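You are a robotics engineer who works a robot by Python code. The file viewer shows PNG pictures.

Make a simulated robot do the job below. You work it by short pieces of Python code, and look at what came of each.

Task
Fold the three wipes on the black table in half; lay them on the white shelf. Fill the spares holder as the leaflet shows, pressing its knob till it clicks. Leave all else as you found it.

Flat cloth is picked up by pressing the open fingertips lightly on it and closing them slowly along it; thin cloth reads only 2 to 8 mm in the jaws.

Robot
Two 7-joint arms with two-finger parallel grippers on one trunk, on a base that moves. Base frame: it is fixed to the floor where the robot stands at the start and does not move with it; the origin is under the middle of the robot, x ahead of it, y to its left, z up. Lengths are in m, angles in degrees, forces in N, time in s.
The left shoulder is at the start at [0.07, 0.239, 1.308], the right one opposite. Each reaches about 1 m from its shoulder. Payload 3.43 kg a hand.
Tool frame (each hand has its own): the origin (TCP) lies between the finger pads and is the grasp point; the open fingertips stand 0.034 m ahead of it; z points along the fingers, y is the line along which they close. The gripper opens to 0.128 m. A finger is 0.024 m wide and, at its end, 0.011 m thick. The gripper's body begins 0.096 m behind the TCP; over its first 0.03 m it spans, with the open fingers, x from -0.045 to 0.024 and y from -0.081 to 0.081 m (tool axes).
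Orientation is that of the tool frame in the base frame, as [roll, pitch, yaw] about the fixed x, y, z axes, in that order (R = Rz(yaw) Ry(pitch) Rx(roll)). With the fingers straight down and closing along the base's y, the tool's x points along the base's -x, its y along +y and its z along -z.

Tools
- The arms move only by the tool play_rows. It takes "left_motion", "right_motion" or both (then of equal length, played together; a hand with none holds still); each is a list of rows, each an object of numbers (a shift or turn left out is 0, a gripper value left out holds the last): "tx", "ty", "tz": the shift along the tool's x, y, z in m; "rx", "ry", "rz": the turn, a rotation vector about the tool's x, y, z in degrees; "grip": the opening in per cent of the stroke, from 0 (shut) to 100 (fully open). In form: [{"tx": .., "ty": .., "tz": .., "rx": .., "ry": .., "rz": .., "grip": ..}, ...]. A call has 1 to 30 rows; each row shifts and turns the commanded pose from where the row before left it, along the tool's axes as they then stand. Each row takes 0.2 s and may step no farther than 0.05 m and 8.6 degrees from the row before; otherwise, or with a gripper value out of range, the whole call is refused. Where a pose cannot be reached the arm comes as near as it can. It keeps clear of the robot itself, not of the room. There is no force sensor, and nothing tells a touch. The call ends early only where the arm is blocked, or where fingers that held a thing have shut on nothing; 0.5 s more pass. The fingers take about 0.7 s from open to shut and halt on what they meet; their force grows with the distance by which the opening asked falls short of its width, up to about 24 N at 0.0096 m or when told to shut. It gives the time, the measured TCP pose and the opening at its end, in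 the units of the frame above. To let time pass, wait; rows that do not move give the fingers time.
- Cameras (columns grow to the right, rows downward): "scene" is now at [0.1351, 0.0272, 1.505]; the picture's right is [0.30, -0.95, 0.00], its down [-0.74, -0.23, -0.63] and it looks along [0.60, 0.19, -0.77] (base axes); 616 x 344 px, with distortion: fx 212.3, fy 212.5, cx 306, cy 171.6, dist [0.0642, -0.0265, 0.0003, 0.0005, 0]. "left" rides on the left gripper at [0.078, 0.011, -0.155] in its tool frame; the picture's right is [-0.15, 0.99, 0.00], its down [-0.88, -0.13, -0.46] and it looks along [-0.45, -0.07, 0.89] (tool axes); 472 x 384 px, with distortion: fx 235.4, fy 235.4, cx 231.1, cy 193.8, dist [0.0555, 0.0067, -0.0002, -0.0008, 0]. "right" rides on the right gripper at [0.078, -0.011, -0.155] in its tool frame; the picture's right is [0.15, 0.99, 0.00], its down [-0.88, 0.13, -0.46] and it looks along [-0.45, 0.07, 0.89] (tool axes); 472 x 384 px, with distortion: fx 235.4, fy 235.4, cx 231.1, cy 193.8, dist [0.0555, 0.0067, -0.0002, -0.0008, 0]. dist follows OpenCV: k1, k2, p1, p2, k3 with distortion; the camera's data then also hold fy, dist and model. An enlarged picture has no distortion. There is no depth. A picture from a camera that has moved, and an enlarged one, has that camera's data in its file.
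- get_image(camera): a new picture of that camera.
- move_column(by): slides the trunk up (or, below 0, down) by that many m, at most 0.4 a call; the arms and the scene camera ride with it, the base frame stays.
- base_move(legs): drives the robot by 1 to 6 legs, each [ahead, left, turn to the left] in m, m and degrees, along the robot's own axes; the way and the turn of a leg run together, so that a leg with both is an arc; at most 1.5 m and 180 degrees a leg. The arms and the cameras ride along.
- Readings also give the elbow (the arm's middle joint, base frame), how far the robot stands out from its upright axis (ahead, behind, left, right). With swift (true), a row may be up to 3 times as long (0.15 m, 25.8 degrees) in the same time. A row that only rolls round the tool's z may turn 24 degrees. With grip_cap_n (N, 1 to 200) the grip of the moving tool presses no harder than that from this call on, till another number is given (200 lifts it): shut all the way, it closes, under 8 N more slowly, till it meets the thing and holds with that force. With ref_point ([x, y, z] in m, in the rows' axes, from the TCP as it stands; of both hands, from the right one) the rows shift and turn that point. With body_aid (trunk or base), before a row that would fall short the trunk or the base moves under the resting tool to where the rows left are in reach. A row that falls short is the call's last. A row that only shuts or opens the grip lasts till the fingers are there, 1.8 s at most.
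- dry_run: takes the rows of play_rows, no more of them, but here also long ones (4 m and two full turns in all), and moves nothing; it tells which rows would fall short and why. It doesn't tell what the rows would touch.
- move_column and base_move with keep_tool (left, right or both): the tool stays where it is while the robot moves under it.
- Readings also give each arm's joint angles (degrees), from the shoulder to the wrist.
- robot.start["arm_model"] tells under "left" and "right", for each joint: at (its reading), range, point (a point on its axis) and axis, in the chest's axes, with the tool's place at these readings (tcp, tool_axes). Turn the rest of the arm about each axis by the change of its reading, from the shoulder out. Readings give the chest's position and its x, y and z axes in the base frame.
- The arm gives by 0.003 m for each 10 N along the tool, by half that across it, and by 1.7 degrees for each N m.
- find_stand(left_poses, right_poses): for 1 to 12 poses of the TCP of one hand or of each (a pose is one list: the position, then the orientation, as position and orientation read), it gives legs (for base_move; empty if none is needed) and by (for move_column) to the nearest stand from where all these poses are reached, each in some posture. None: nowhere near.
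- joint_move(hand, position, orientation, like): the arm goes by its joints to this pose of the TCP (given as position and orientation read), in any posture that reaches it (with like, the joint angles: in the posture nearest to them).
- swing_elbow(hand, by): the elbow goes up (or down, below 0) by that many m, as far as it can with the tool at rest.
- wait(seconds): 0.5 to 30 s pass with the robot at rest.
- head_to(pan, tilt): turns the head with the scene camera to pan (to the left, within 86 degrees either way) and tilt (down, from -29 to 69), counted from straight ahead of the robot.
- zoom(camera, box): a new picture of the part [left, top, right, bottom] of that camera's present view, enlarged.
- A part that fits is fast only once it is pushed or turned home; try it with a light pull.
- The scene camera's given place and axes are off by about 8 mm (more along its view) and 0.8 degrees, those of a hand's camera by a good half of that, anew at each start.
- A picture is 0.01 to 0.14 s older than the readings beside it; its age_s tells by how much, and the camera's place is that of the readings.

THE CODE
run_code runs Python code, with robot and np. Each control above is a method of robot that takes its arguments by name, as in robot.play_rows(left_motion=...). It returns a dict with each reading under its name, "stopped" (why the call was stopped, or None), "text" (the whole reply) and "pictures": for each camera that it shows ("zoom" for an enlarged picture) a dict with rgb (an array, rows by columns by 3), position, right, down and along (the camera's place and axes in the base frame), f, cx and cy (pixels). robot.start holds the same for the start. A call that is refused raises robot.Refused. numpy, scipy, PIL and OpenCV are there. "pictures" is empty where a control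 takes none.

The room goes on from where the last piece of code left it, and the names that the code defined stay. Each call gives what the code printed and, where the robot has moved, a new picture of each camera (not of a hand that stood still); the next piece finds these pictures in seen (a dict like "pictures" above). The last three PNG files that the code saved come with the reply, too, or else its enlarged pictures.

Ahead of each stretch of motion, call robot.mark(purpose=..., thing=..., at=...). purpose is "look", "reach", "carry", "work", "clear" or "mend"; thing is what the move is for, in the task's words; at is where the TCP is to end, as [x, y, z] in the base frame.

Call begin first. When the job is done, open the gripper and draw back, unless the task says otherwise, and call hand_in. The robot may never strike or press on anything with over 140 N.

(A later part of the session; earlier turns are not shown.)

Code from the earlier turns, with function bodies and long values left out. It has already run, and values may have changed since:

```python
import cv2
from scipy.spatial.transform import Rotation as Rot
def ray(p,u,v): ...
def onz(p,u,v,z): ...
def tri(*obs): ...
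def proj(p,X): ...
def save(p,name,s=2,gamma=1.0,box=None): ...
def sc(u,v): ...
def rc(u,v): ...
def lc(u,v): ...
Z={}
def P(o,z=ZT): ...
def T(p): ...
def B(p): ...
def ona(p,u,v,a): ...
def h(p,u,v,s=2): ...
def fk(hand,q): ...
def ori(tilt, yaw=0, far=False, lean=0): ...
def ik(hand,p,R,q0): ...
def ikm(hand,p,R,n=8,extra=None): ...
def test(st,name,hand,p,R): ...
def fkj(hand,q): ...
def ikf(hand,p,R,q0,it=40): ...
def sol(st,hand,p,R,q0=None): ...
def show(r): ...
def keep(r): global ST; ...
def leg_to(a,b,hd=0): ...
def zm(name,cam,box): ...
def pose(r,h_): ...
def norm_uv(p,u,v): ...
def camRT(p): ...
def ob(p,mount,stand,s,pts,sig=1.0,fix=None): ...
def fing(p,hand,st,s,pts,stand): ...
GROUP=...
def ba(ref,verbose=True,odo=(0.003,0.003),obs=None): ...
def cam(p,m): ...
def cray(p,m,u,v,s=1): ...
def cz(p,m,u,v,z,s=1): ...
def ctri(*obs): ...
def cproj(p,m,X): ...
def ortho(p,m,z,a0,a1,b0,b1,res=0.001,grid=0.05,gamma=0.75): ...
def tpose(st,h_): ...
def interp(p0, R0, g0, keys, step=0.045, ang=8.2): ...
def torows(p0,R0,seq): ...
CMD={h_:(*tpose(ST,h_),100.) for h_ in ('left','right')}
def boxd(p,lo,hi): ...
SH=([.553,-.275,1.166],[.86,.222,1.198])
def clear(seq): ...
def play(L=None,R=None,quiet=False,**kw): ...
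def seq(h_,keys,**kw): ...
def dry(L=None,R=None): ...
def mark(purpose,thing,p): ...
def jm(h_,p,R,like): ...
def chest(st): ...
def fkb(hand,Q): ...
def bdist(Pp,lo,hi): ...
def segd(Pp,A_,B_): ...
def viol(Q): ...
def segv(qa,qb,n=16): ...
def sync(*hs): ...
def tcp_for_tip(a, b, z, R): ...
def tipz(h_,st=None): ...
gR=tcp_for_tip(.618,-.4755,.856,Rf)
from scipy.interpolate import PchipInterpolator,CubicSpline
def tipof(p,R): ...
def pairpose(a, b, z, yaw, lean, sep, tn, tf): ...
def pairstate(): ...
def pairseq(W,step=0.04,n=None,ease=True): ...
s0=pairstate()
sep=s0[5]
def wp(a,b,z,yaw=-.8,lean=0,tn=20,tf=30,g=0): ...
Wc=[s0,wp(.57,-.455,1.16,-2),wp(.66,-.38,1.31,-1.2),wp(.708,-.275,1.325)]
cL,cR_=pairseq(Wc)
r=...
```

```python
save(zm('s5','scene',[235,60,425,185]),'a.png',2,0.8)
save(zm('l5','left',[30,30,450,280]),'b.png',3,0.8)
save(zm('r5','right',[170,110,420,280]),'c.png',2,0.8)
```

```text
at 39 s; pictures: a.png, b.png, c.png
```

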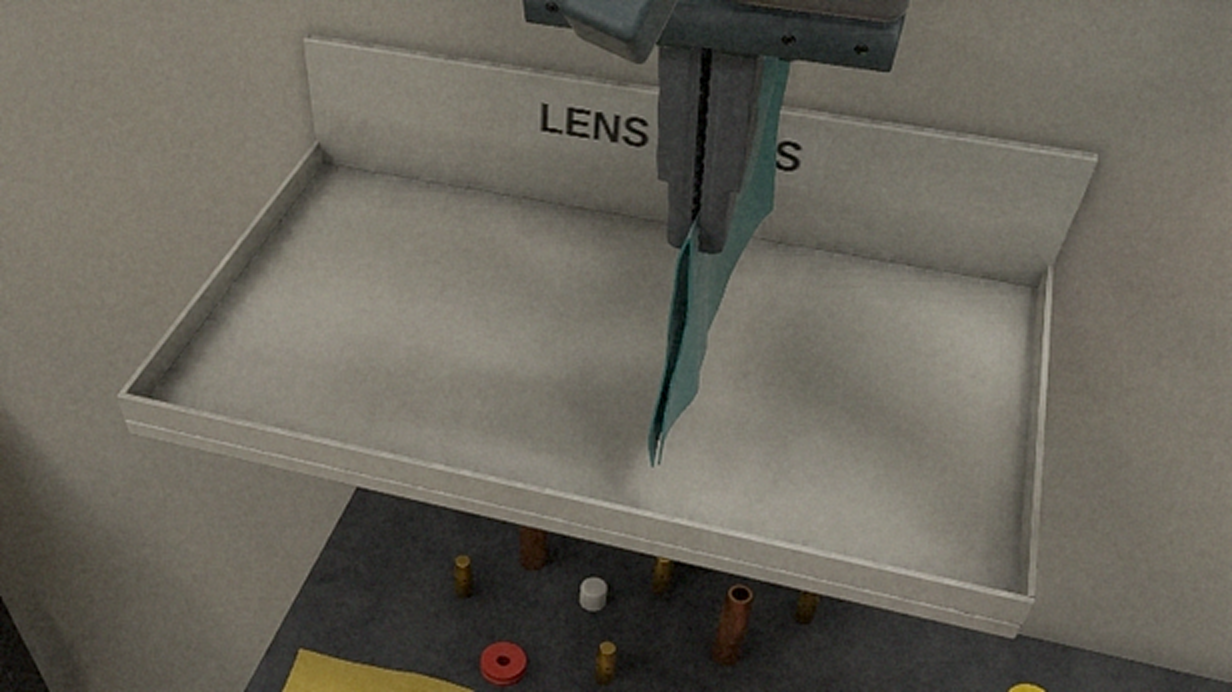

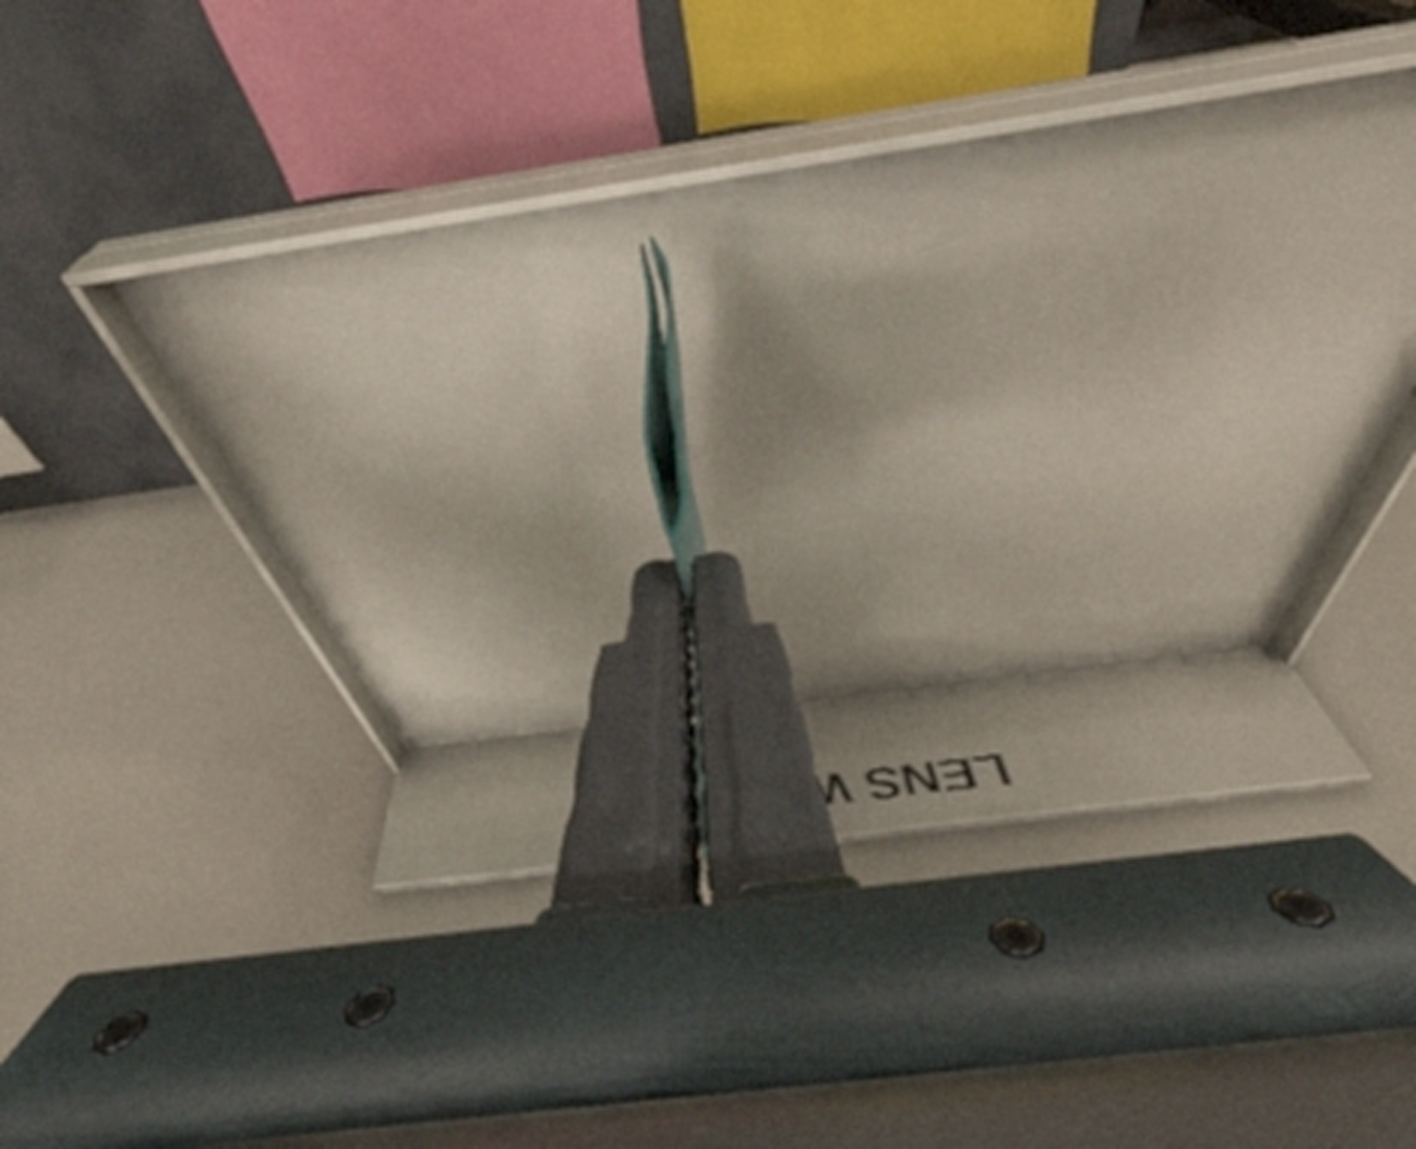

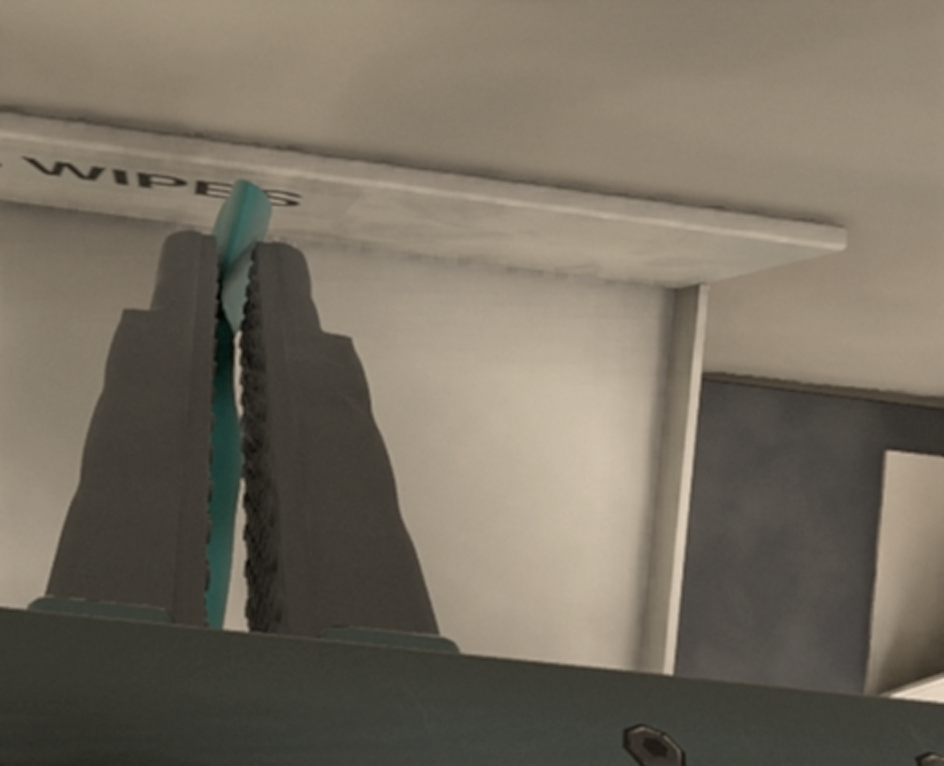

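```python
ob(Z['s5'],'scene',2,2,dict(sTL=(305,39),sTR=(1097,157),sBL=(317,144),sBR=(1053,264),sFR=(1033,599),sFRb=(1015,637),sFL=(119,395),sBLf=(326,163),sBRf=(1038,286),d1=(462,561),wh=(593,587),nL=(740,594),d3=(607,648),red=(503,660),yFL=(300,650)),1.2)
ob(Z['l5'],'left',2,3,dict(sFR=(62,276),sFRb=(98,243),sBR=(396,773),sTR=(375,888),sTL=(1370,774),sBL=(1293,665),sBRf=(415,748),sBLf=(1262,647),pFR=(296,201),yFR=(697,134)),1.2)
ob(Z['r5'],'right',2,2,dict(sTR=(845,249),sBR=(708,286),sBRf=(676,289)),1.5)
GROUP.update(sFL='rim',sBRf='sfl',sBLf='sfl')
ba(2,verbose=['sFR','sFL','sFRb','sBR','sBL','sBRf','sBLf','sTR'])
print('corner',ctri((Z['s5'],'scene',656,466,2),(Z['l5'],'left',647,240,3)))
print('far low corner',cray(Z['s5'],'scene',772,213,2), [ (lambda o,d:o+d*(bb_-o[1])/d[1])(*cray(Z['s5'],'scene',772,213,2)) for bb_ in (-.085,-.088)])
print('far top',cz(Z['r5'],'right',243,182,1.338,2))
```

```text
rms 0.46 bad []
scene [ 0.0066 -0.0012  0.0019 -0.0116 -0.0038  0.0124] [0.0016 0.0014 0.0009 0.0017 0.0019 0.001 ]
left [-0.0042 -0.0036 -0.0019 -0.0032  0.004  -0.0021] [0.0005 0.0005 0.0005 0.0019 0.0016 0.0014]
right [ 0.0011  0.0009  0.0062 -0.0103  0.0018  0.0111] [0.0004 0.0004 0.0005 0.0015 0.0012 0.0012]
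{0: array([-0.001 , -0.0009, -0.001 ]), 1: array([-0.    , -0.    , -0.0005])}
{'cloth': (np.float64(0.8583), np.float64(0.0006)), 'dif': (np.float64(0.8983), np.float64(0.0016)), 'hold': (np.float64(0.8813), np.float64(0.0059)), 'rim': (np.float64(1.1951), np.float64(0.0011)), 'rol': (np.float64(0.868), np.float64(0.001)), 'sfl': (np.float64(1.1785), np.float64(0.0018)), 'stop': (np.float64(1.2671), np.float64(0.0011))}
sBL [0.8461 0.2204 1.1951] [0.0026 0.0019 0.0012]
sBLf [0.849  0.2169 1.1785] [0.0034 0.0024 0.0019]
sBR [ 0.8415 -0.2748  1.1951] [0.0012 0.0008 0.001 ]
sBRf [ 0.8426 -0.2713  1.1785] [0.0014 0.0012 0.0018]
sFL [0.5654 0.2265 1.1951] [0.0022 0.0019 0.0012]
sFR [ 0.5581 -0.271   1.1952] [0.001  0.0009 0.0011]
sFRb [ 0.5581 -0.2715  1.1673] [0.0012 0.0009 0.0015]
sTR [ 0.8432 -0.2747  1.2671] [0.001  0.0008 0.001 ]
corner (array([ 0.5679, -0.0803,  1.223 ]), array([0.0004, 0.0004]))
far low corner (array([ 0.1321, -0.1331,  1.6445]), array([ 0.8469,  0.0399, -0.5303])) [array([ 1.1539, -0.085 ,  1.0047]), array([ 1.0902, -0.088 ,  1.0446])]
far top [ 0.8226 -0.0857  1.338 ]
at 39 s; pictures: none, as the robot has not moved
```

```python
s0=pairstate();sep=s0[5];AC=.7155
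def laypath(s0,bend,lean=18,ac=AC,sg=-1):
    # bend: b of the tips at the end; sg: direction of the stroke
    l=-sg*lean
    return [s0,wp(ac,bend-sg*.120,1.296),wp(ac,bend-sg*.103,1.276,lean=l*.2),wp(ac,bend-sg*.073,1.257,lean=l*.5),wp(ac,bend,1.190,lean=l)]
lL,lR=pairseq(laypath(s0,-.208),0.018);print(len(lL));dry(lL,lR)
mark('carry','teal wipe',lR[-1][0])
r=play(lL,lR);print(tipz('left'),tipz('right'))
save(zm('s6','scene',[300,70,440,185]),'a.png',2,0.8)
```

```text
12
dry: every row is in reach
left at [ 0.6108 -0.2163  1.2238] err mm [ 0.4  1.4 -0.5] deg [-0.   -0.22  0.03] w 0.0023 q [101.8, -2.3, -106.5, 89.9, -98.9, 90.4, -92.7] elb [0.48 0.04 1.53]
right at [ 0.7915 -0.2191  1.2239] err mm [-0.1  0.9  0.2] deg [-0.04  0.1   0.08] w 0.0068 q [72.6, 23.1, -64.7, 84.2, -124.6, 75.1, 60.9] elb [ 0.46 -0.53  1.34]
t 42.6 stopped None chest z 1.4482
[np.float64(1.1892), np.float64(1.1899)] [np.float64(1.1912), np.float64(1.1891)]
at 43 s; pictures: scene, right, left, a.png
```

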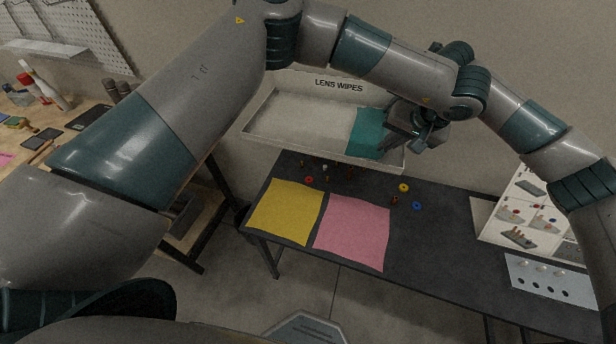

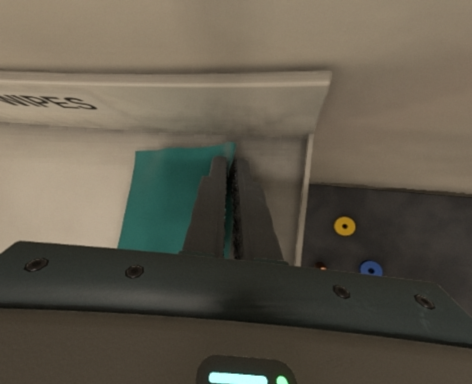

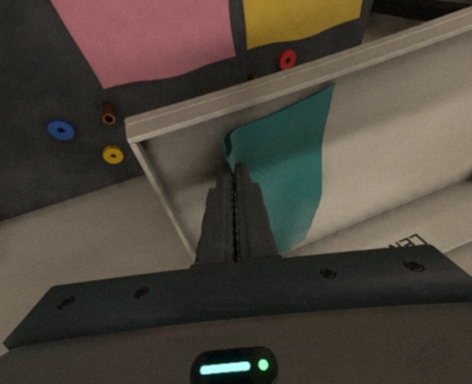

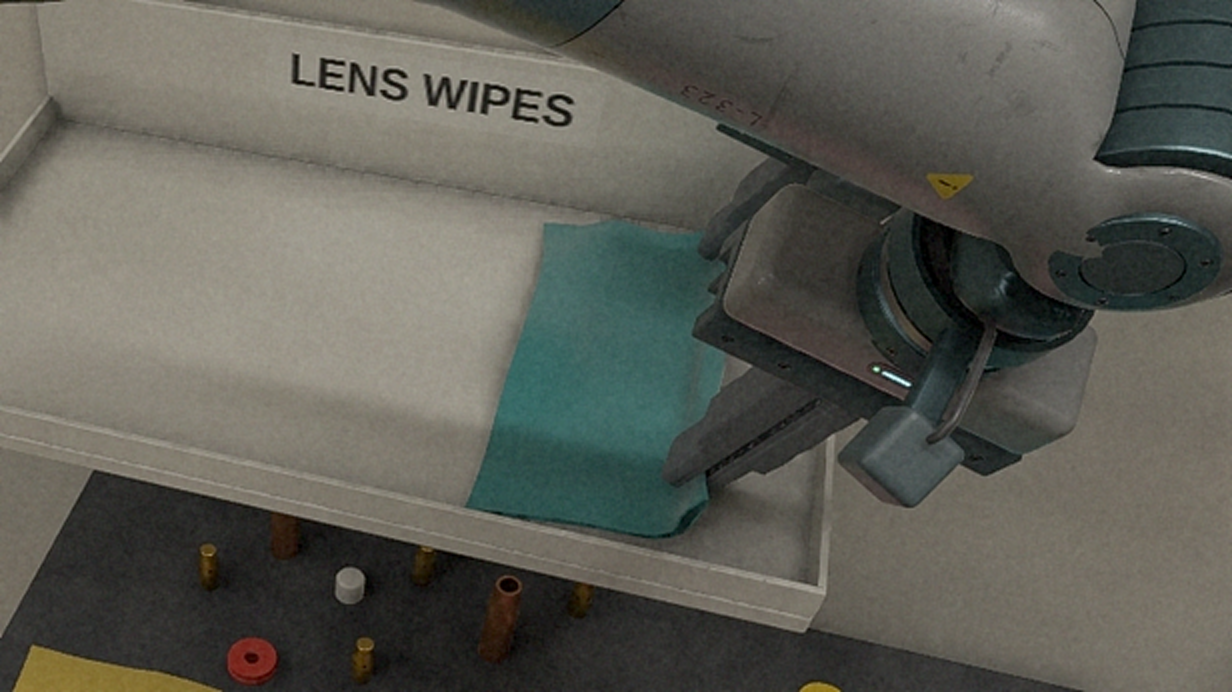

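```python
def relpath(bend,lean=18,ac=AC,sg=-1):
    l=-sg*lean;L=[];R=[]
    for v in [wp(ac,bend,1.190,lean=l,g=14),wp(ac,bend+sg*.006,1.191,lean=l,g=16),wp(ac,bend+sg*.020,1.197,lean=l,g=16),wp(ac,bend+sg*.034,1.215,lean=l,g=16),wp(ac-.008,bend+sg*.040,1.240,lean=l*.8,g=25),wp(ac-.035,bend+sg*.040,1.258,lean=l*.6,g=35)]:
        l_,r_=pairpose(*v[:8]);L.append((*l_,v[8]));R.append((*r_,v[8]))
    return L,R
rL,rR=relpath(-.208);dry(rL,rR)
mark('clear','teal wipe',rR[-1][0])
r=play(rL,rR)
save(zm('s7','scene',[300,70,440,185]),'a.png',2,0.8)
```

```text
dry: every row is in reach
left at [ 0.5747 -0.2516  1.2936] err mm [-0.8  1.7  0.2] deg [ 0.21 -0.09  0.18] w 0.0452 q [106.5, -1.9, -98.9, 94.1, -94.0, 91.4, -88.3] elb [0.47 0.04 1.56]
right at [ 0.7559 -0.2539  1.2931] err mm [-0.8  1.8  0.3] deg [0.25 0.09 0.01] w 0.0445 q [78.9, 26.8, -64.8, 92.8, -121.7, 86.8, 62.9] elb [ 0.46 -0.56  1.39]
t 45.5 stopped None chest z 1.4482
at 45 s; pictures: scene, right, left, a.png
```

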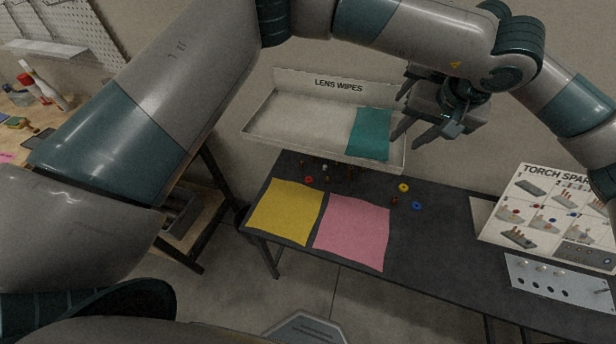

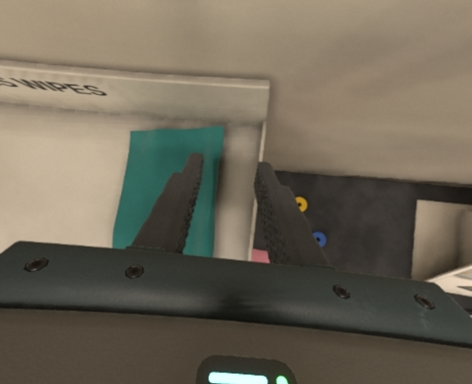

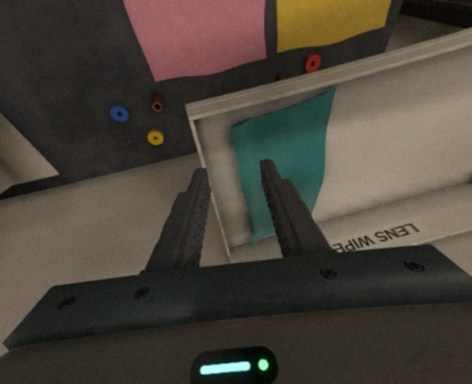

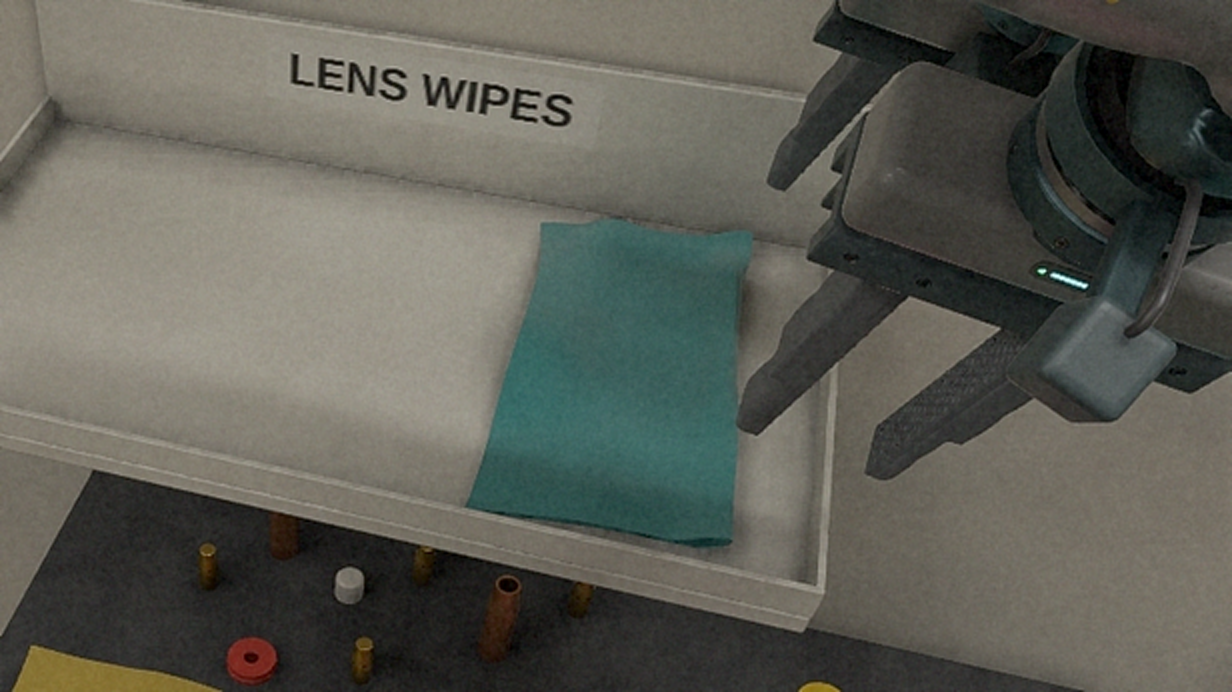

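```python
def clear(seq):
    best=(9,)
    for i,(p,R,g) in enumerate(seq):
        w=g*.00064+.006
        for n,(c,r_) in dict(wrist=([0,0,-.236],.06),neck=([0,0,-.17],.05),cam=([.085,0,-.168],.033),b1=([-.01,.055,-.125],.042),b2=([-.01,-.055,-.125],.042),f1=([0,w,.026],.015),f2=([0,-w,.026],.015),g1=([0,w,-.04],.022),g2=([0,-w,-.04],.022)).items():
            d=boxd(p+R@c,*SH)-r_
            if d<best[0]: best=(round(float(d),3),n,i)
    return best
SH=([.557,-.275,1.166],[.86,.228,1.197])
sync();s0=pairstate();s0[4]=10.8;print(s0);sep=.186
def down(s0,bm,ac=.525,yaw=-2.6):
    return [s0,wp(.56,bm-.04,1.262,-10,3,g=40),wp(.45,bm-.02,1.235,-30,g=40),wp(.425,bm-.01,1.15,-35,g=40),wp(.42,bm,1.02,-25,g=40),wp(.425,bm,.935,-10,g=40),wp(.465,bm,.895,yaw,g=40),wp(ac-.008,bm,.876,yaw,g=40),wp(ac,bm,.866,yaw,g=40)]
dL,dR=pairseq(down(s0,-.196),0.04);print(len(dL),clear(dL),clear(dR));dry(dL,dR)
def maxrot(h_,s):
    rw=torows(CMD[h_][0],CMD[h_][1],s);return max(np.linalg.norm([r['tx'],r['ty'],r['tz']]) for r in rw),max(np.linalg.norm([r['rx'],r['ry'],r['rz']]) for r in rw)
print(maxrot('left',dL),maxrot('right',dR))
pk=zm('pk','scene',[235,165,405,285])
im,aa,bb=ortho(pk,'scene',.858,.35,.72,-.36,.25,0.001,grid=0,gamma=1)
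hsv=cv2.cvtColor(im,cv2.COLOR_RGB2HSV)
for n,(h0,h1) in dict(pink=(165,180),yel=(18,30)).items():
    m=(hsv[...,0]>=h0)&(hsv[...,0]<=h1)&(hsv[...,1]>50)&(hsv[...,2]>55)
    m=cv2.morphologyEx(m.astype(np.uint8),cv2.MORPH_OPEN,np.ones((3,3)))
    k,lab,stt,_=cv2.connectedComponentsWithStats(m);m=lab==1+np.argmax(stt[1:,4])
    print(n,[(a,float(round(bb[np.where(m[np.argmin(abs(aa-a))])[0][[0,-1]]].mean(),4))) for a in (.41,.435,.5,.58,.62)], aa[np.where(m.any(1))[0][[0,-1]]])
```

```text
[ 0.6797 -0.247   1.2581 -0.874  10.8     0.1865 20.1996 30.061  35.    ]
18 (0.055, 'f2', 0) (0.021, 'f2', 7)
dry: left hand would fall short: row 7, 8, 9, 10 (row 7: joint 4 at its end (1 is at the shoulder); short by 0.014 m and 2.0 degrees; another posture of the arm reaches the last pose; with body_aid the robot looks for a place from which the rows are in reach)
right hand would fall short: row 9, 10 (row 9: the arm would meet the other arm; short by 0.027 m and 0.0 degrees; another posture of the arm reaches the last pose; with body_aid the robot looks for a place from which the rows are in reach)
(np.float64(0.04151433038718299), np.float64(7.634609894300274)) (np.float64(0.0422382067056026), np.float64(7.634609894300274))
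pink [(0.41, -0.1905), (0.435, -0.1925), (0.5, -0.198), (0.58, -0.202), (0.62, -0.202)] [0.65  0.387]
yel [(0.41, 0.0845), (0.435, 0.083), (0.5, 0.0775), (0.58, 0.073), (0.62, 0.074)] [0.654 0.39 ]
at 45 s; pictures: scene, 075_zoom.png
```

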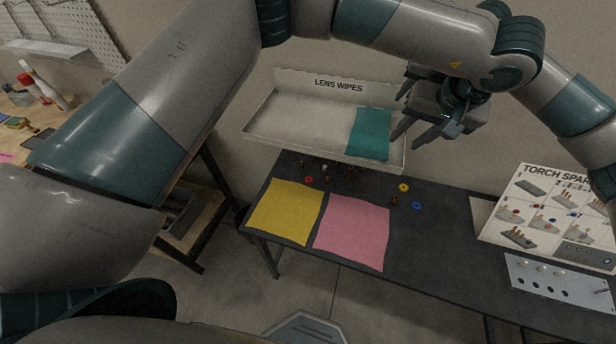

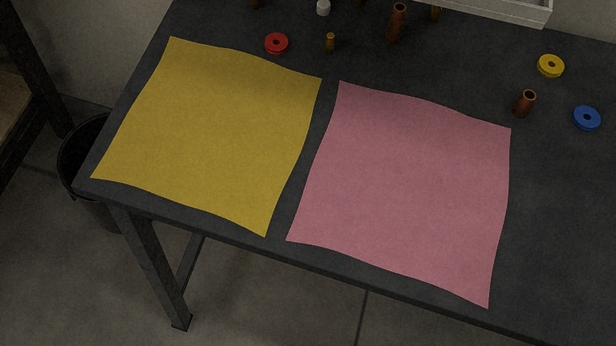

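```python
def down(s0,bm,bp,ap=.41,ac=.525,yaw=-2.8,yp=-2.8,tn=20):
    return [s0,wp(.56,(bp+s0[1])/2,1.262,yp,3,g=40),wp(ap+.025,bp,1.24,yp,tn=tn,g=40),wp(ap,bp,1.15,yp,tn=tn,g=40),wp(ap,(bp+bm)/2,1.02,yp,tn=tn,g=40),wp(ap+.012,bm,.935,yaw,g=40),wp(.465,bm,.895,yaw,g=40),wp(ac-.008,bm,.876,yaw,g=40),wp(ac,bm,.866,yaw,g=40)]
for bp,yp,tn in ((-.2,-2.8,20),(-.24,-2.8,20),(-.24,-15,20),(-.24,10,20),(-.24,-2.8,15)):
    dL,dR=pairseq(down(s0,-.197,bp,yp=yp,tn=tn),0.04);print(bp,yp,tn,len(dL),clear(dL),clear(dR));dry(dL,dR)
```

```text
-0.2 -2.8 20 19 (0.054, 'f2', 0) (0.021, 'cam', 16)
dry: every row is in reach
-0.24 -2.8 20 19 (0.055, 'f2', 0) (0.021, 'cam', 16)
dry: every row is in reach
-0.24 -15 20 19 (0.055, 'f2', 0) (0.021, 'cam', 16)
dry: every row is in reach
-0.24 10 20 19 (0.055, 'f2', 0) (0.021, 'cam', 16)
dry: every row is in reach
-0.24 -2.8 15 19 (0.055, 'f2', 0) (0.021, 'cam', 16)
dry: every row is in reach
at 45 s; pictures: scene
```

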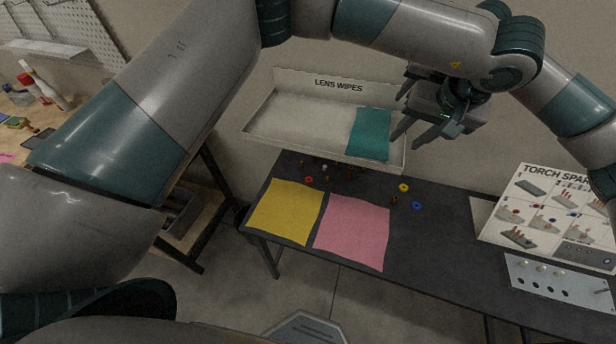

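```python
def down(s0,bm,bp,ap=.41,ac=.525,yaw=-2.9):
    return [s0,wp(.56,(bp+s0[1])/2,1.262,yaw,3,g=40),wp(ap+.025,bp,1.24,yaw,g=40),wp(ap,bp,1.15,yaw,g=40),wp(ap,(bp+bm)/2,1.02,yaw,g=40),wp(ap+.008,bm,.925,yaw,g=40),wp(.46,bm,.888,yaw,g=40),wp(ac-.010,bm,.875,yaw,g=40),wp(ac,bm,.867,yaw,g=40)]
dL,dR=pairseq(down(s0,-.1968,-.215),0.04);print(len(dL),clear(dL),clear(dR))
mark('reach','pink wipe',dR[-1][0]-[0,0,.006])
r=play(dL,dR);print(tipz('left'),tipz('right'))
```

```text
19 (0.055, 'f2', 0) (0.028, 'cam', 16)
left at [ 0.4218 -0.1929  0.9025] err mm [ 1.3 -1.4 -0.6] deg [-0.09  0.   -0.23] w 0.0494 q [74.7, -0.5, -131.3, 108.4, -140.5, 70.1, -51.7] elb [0.47 0.06 1.32]
right at [ 0.6021 -0.2041  0.9017] err mm [ 1.2 -3.4 -0.7] deg [-0.35 -0.08  0.1 ] w 0.0515 q [67.3, 17.2, -114.5, 94.0, -149.9, 67.8, 105.7] elb [ 0.44 -0.49  1.28]
t 50.6 stopped None chest z 1.4492
[np.float64(0.8665), np.float64(0.8664)] [np.float64(0.8661), np.float64(0.8664)]
at 51 s; pictures: scene, right, left
```

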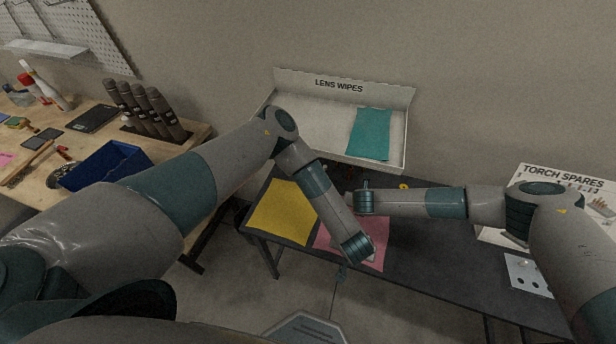

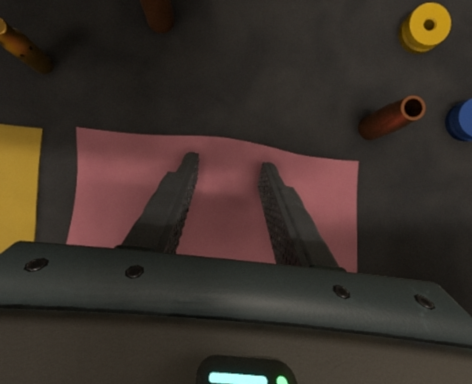

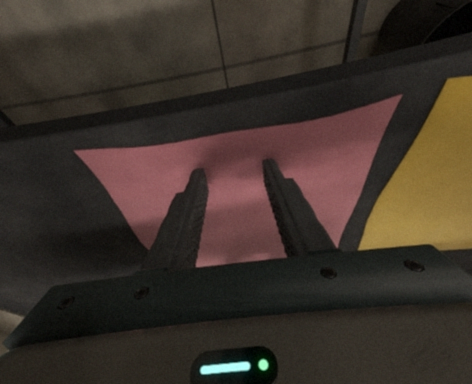

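```python
print('near',cz(seen['left'],'left',74,151,.858),cz(seen['left'],'left',402,95,.858),'far',cz(seen['right'],'right',76,127,.858),cz(seen['right'],'right',359,161,.858))
Z['r8']=seen['right']
sync()
def pinch(bm,yaw,name,ac=.525,z=.8575):
    (pl,Rl),(pr,Rr)=pairpose(ac,bm,z,yaw,0,sep,20,30)
    mark('reach',name,pr)
    play(seq('left',[(pl+[0,0,.006],Rl,40,1),(pl,Rl,40,1)]),seq('right',[(pr+[0,0,.006],Rr,40,1),(pr,Rr,40,1)]));print(tipz('left'),tipz('right'))
    mark('work',name,pr)
    play(seq('left',[(None,None,0,10),(None,None,0,1)]),seq('right',[(None,None,0,10),(None,None,0,1)]));print(tipz('left'),tipz('right'))
pinch(-.1968,-2.9,'pink wipe')
```

```text
near [ 0.3879 -0.3152  0.858 ] [ 0.3952 -0.0656  0.858 ] far [ 0.6468 -0.0758  0.858 ] [ 0.6393 -0.3265  0.858 ]
left at [ 0.4198 -0.1921  0.897 ] err mm [-0.7 -0.6  3.4] deg [-0.01 -0.2   0.2 ] w 0.0494 q [73.9, -0.6, -131.5, 107.6, -140.9, 70.1, -51.4] elb [0.46 0.06 1.31]
right at [ 0.6009 -0.2004  0.8965] err mm [-0.   0.2  3.6] deg [-0.01 -0.2   0.  ] w 0.0486 q [66.5, 16.7, -114.2, 93.0, -150.5, 67.3, 105.8] elb [ 0.44 -0.49  1.27]
t 51.7 stopped None chest z 1.4495
[np.float64(0.8609), np.float64(0.8609)] [np.float64(0.8611), np.float64(0.8611)]
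left at [ 0.4195 -0.1918  0.8969] err mm [-1.  -0.3  3.3] deg [-0.21 -0.49  0.03] w 0.0023 q [73.8, -0.5, -131.6, 107.9, -141.5, 70.4, -51.2] elb [0.46 0.06 1.31]
right at [ 0.6008 -0.1994  0.8965] err mm [-0.1  1.2  3.6] deg [ 0.07 -0.4   0.05] w 0.0081 q [66.4, 16.7, -114.1, 93.0, -150.7, 67.5, 105.9] elb [ 0.44 -0.48  1.27]
t 59.5 stopped None chest z 1.4493
[np.float64(0.8609), np.float64(0.8608)] [np.float64(0.8611), np.float64(0.8611)]
at 60 s; pictures: scene, right, left
```

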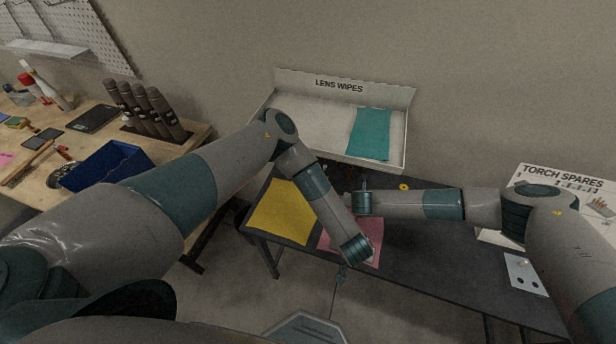

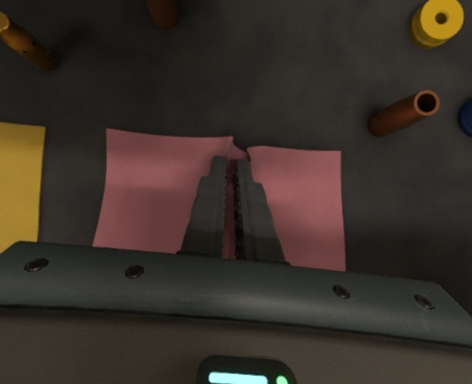

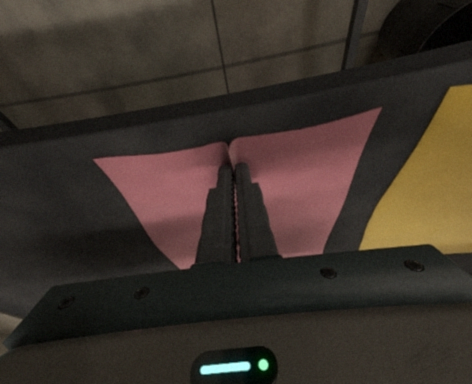

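```python
print('near',cz(seen['left'],'left',93,159,.858),cz(seen['left'],'left',382,107,.858),'far',cz(seen['right'],'right',107,128,.858),cz(seen['right'],'right',341,151,.858))
save(zm('l9','left',[80,70,390,270]),'a.png',2,0.7)
save(zm('r9','right',[80,100,380,270]),'b.png',2,0.7)
s0=pairstate();print(s0)
def uppath(s0,bm,bp,bend,ap=.41,yaw=-2.9):
    return [s0,wp(.52,bm,.878,yaw),wp(.47,bm,.893,yaw),wp(ap+.012,bm,.93,yaw),wp(ap,(bp+bm)/2,1.03,yaw),wp(ap,bp,1.20,yaw),wp(ap+.012,bp,1.30,yaw),wp(.48,bp,1.335,yaw),wp(.60,(bp+bend)/2,1.335,-1.5),wp(AC,bend,1.328)]
uL,uR=pairseq(uppath(s0,-.1968,-.21,-.155),0.038);print(len(uL),clear(uL),clear(uR));dry(uL,uR)
```

```text
near [ 0.3932 -0.3009  0.858 ] [ 0.3952 -0.0793  0.858 ] far [ 0.6467 -0.0969  0.858 ] [ 0.6445 -0.301   0.858 ]
[ 0.525  -0.1968  0.8575 -2.9    -0.      0.186  19.9733 29.9576  0.    ]
23 (0.128, 'f2', 22) (0.022, 'cam', 1)
dry: every row is in reach
at 60 s; pictures: scene, a.png, b.png
```

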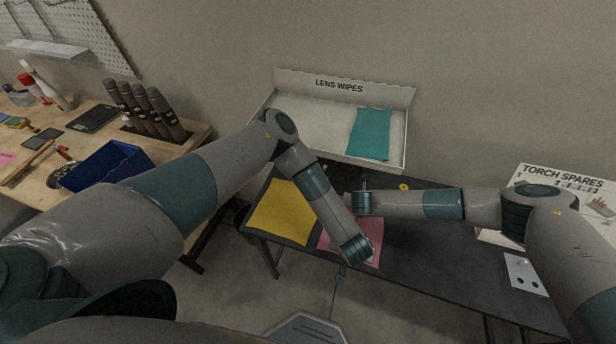

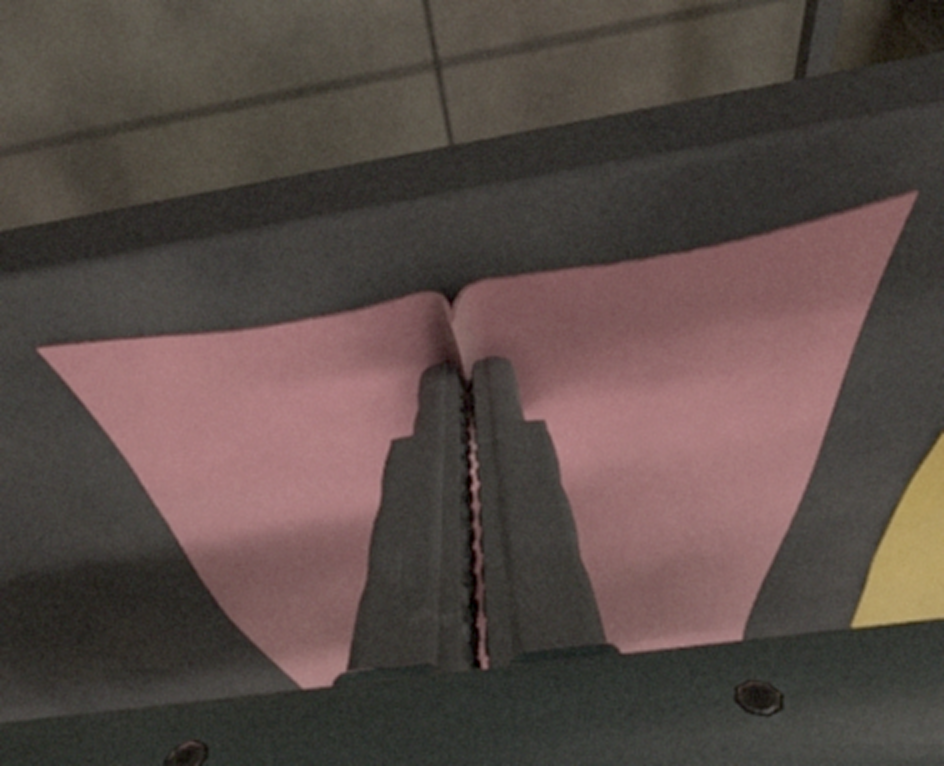

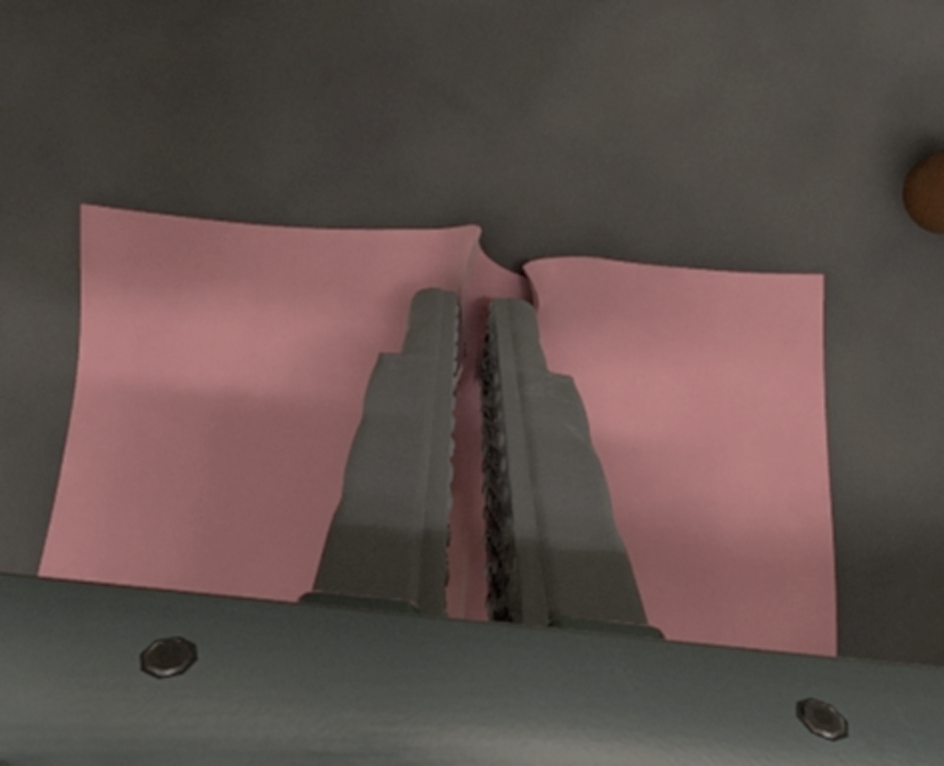

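```python
Wu=[s0,wp(.52,-.1968,.873,-2.9),wp(.47,-.1968,.890,-2.9),wp(.422,-.1968,.93,-2.9),wp(.41,-.20,1.04,-2.9)]
uL,uR=pairseq(Wu,0.026);print(len(uL),clear(uR))
mark('work','pink wipe',uR[-1][0])
r=play(uL,uR)
```

```text
11 (0.024, 'cam', 2)
left at [ 0.3051 -0.1945  1.0764] err mm [-0.5  0.2  0.3] deg [-0.2  -0.29  0.03] w 0.0023 q [82.6, -6.1, -116.5, 137.2, -126.3, 95.2, -35.2] elb [0.48 0.01 1.38]
right at [ 0.4857 -0.204   1.0752] err mm [-0.2 -0.2 -0.2] deg [ 0.09 -0.   -0.05] w 0.0026 q [77.4, 20.8, -107.9, 129.4, -140.7, 94.4, 116.9] elb [ 0.46 -0.51  1.35]
t 62.3 stopped None chest z 1.4474
at 62 s; pictures: scene, right, left
```

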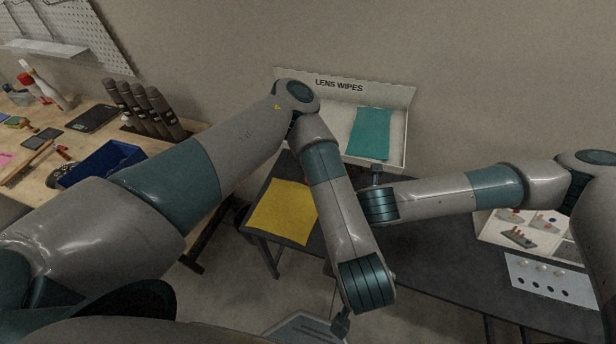

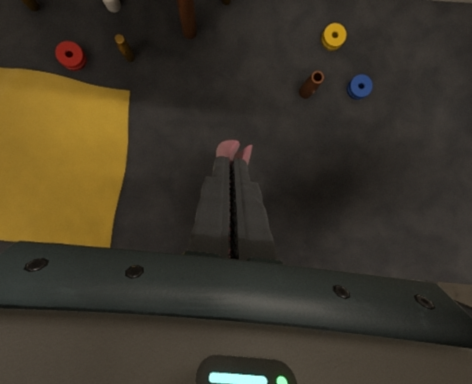

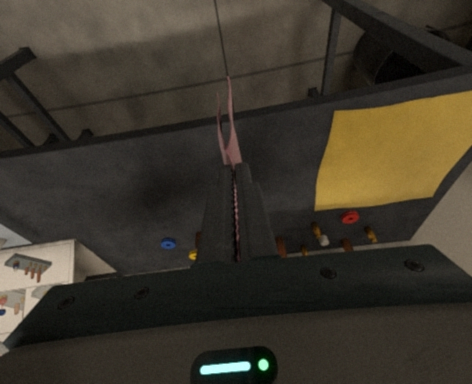

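```python
save(zm('l10','left',[175,55,295,185]),'a.png',2,0.7)
save(zm('r10','right',[190,120,280,200]),'b.png',2,0.7)
```

```text
at 64 s; pictures: a.png, b.png
```

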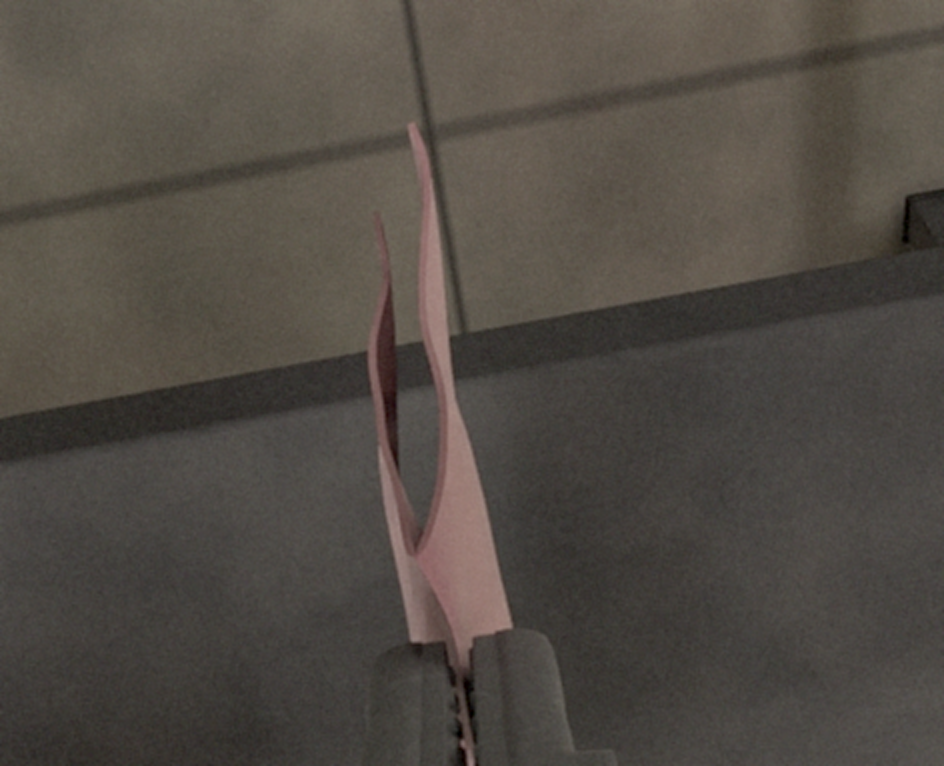

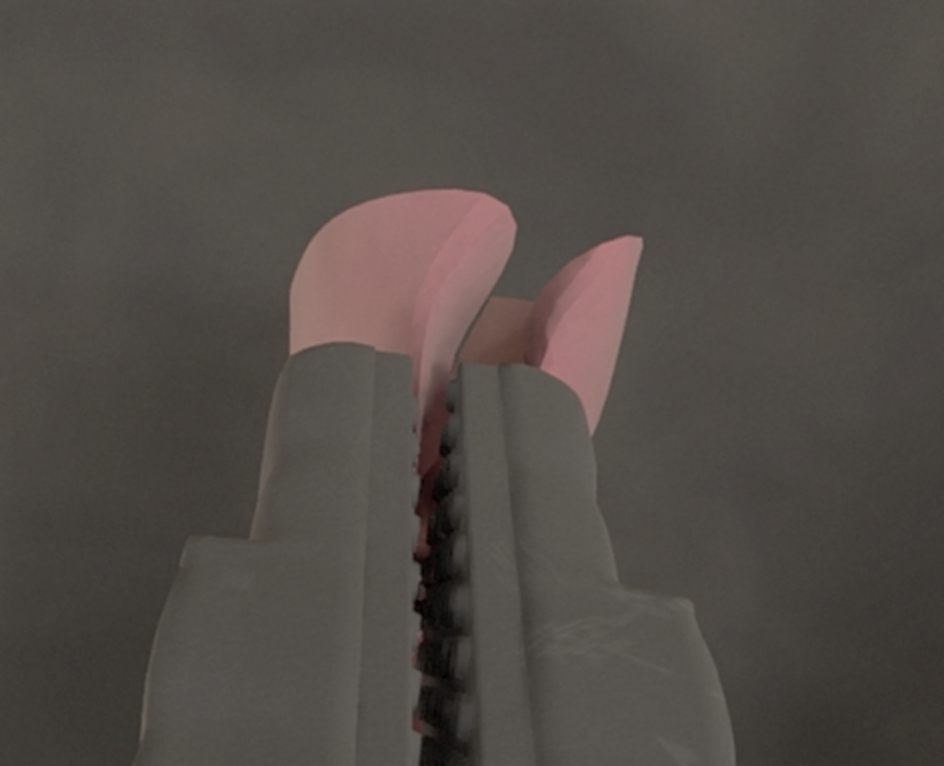

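```python
for u,v in ((412,123),(378,211)): print(cz(Z['l10'],'left',u,v,.929,2))
print(cz(Z['r10'],'right',641,237,.92,2),cz(Z['r10'],'right',641,237,1.0,2),cz(Z['r10'],'right',490,195,1.05,2))
s0=pairstate()
Wu=[s0,wp(.41,-.21,1.20,-2.9),wp(.422,-.21,1.305,-2.9),wp(.48,-.205,1.345,-2.9),wp(.60,-.18,1.348,-1.5),wp(AC,-.155,1.345)]
uL,uR=pairseq(Wu,0.038);print(len(uL),clear(uR));dry(uL,uR)
```

```text
[ 0.2785 -0.1921  0.929 ]
[ 0.2929 -0.2015  0.929 ]
[ 0.5581 -0.2425  0.92  ] [ 0.5374 -0.2304  1.    ] [ 0.5269 -0.2096  1.05  ]
17 (0.043, 'f2', 3)
dry: every row is in reach
at 64 s; pictures: scene
```

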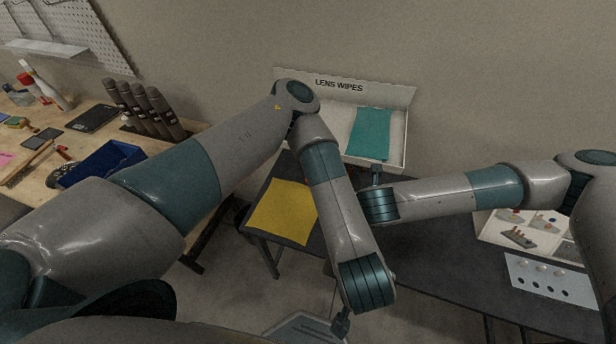

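```python
mark('carry','pink wipe',[.79,-.068,1.224])
r=play(uL,uR)
if r['stopped'] is None and min(r['left_width'],r['right_width'])>0.001:
    x,y,_=ST['robot x, y, heading'];a0,b0,_=T([x,y,0])
    r=keep(robot.base_move(legs=[leg_to(a0,b0+.22,0.3)]));show(r);sync();print(pairstate())
    save(zm('s11','scene',[290,60,480,200]),'a.png',2,0.8)
    save(zm('l11','left',[150,40,330,200]),'b.png',2,0.8)
    save(zm('r11','right',[170,110,320,230]),'c.png',2,0.8)
```

```text
left at [ 0.6101 -0.1524  1.381 ] err mm [-0.8  1.1 -0.1] deg [ 0.  -0.   0.1] w 0.0023 q [104.5, 16.4, -84.4, 100.6, -94.6, 94.5, -97.4] elb [0.46 0.18 1.56]
right at [ 0.7909 -0.1568  1.3803] err mm [-0.6 -0.7 -0.1] deg [ 0.17 -0.1  -0.1 ] w 0.0026 q [102.4, 10.3, -88.9, 71.1, -106.4, 82.8, 63.1] elb [ 0.48 -0.43  1.54]
t 68.1 stopped None chest z 1.4481
t 70.6 stopped None base [-0.0529, 0.0373, 42.9] chest [-0.0031  0.0631  1.448 ]
  left [0.6094 0.0663 1.3804] z [ 0.342 -0.005 -0.94 ] y [ 0.011  1.    -0.002] w 0.0023 q [104.5, 16.4, -84.4, 100.6, -94.6, 94.4, -97.3] elb [0.46 0.4  1.56]
  right [0.7901 0.0624 1.38  ] z [ 0.501 -0.005 -0.865] y [-0.016 -1.    -0.003] w 0.0026 q [102.4, 10.3, -88.9, 71.1, -106.4, 82.9, 63.1] elb [ 0.48 -0.22  1.54]
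[ 0.7141  0.0642  1.3445 -1.2085 -0.      0.1862 19.9977 30.0988  0.    ]
at 72 s; pictures: scene, right, left, a.png, b.png, c.png
```

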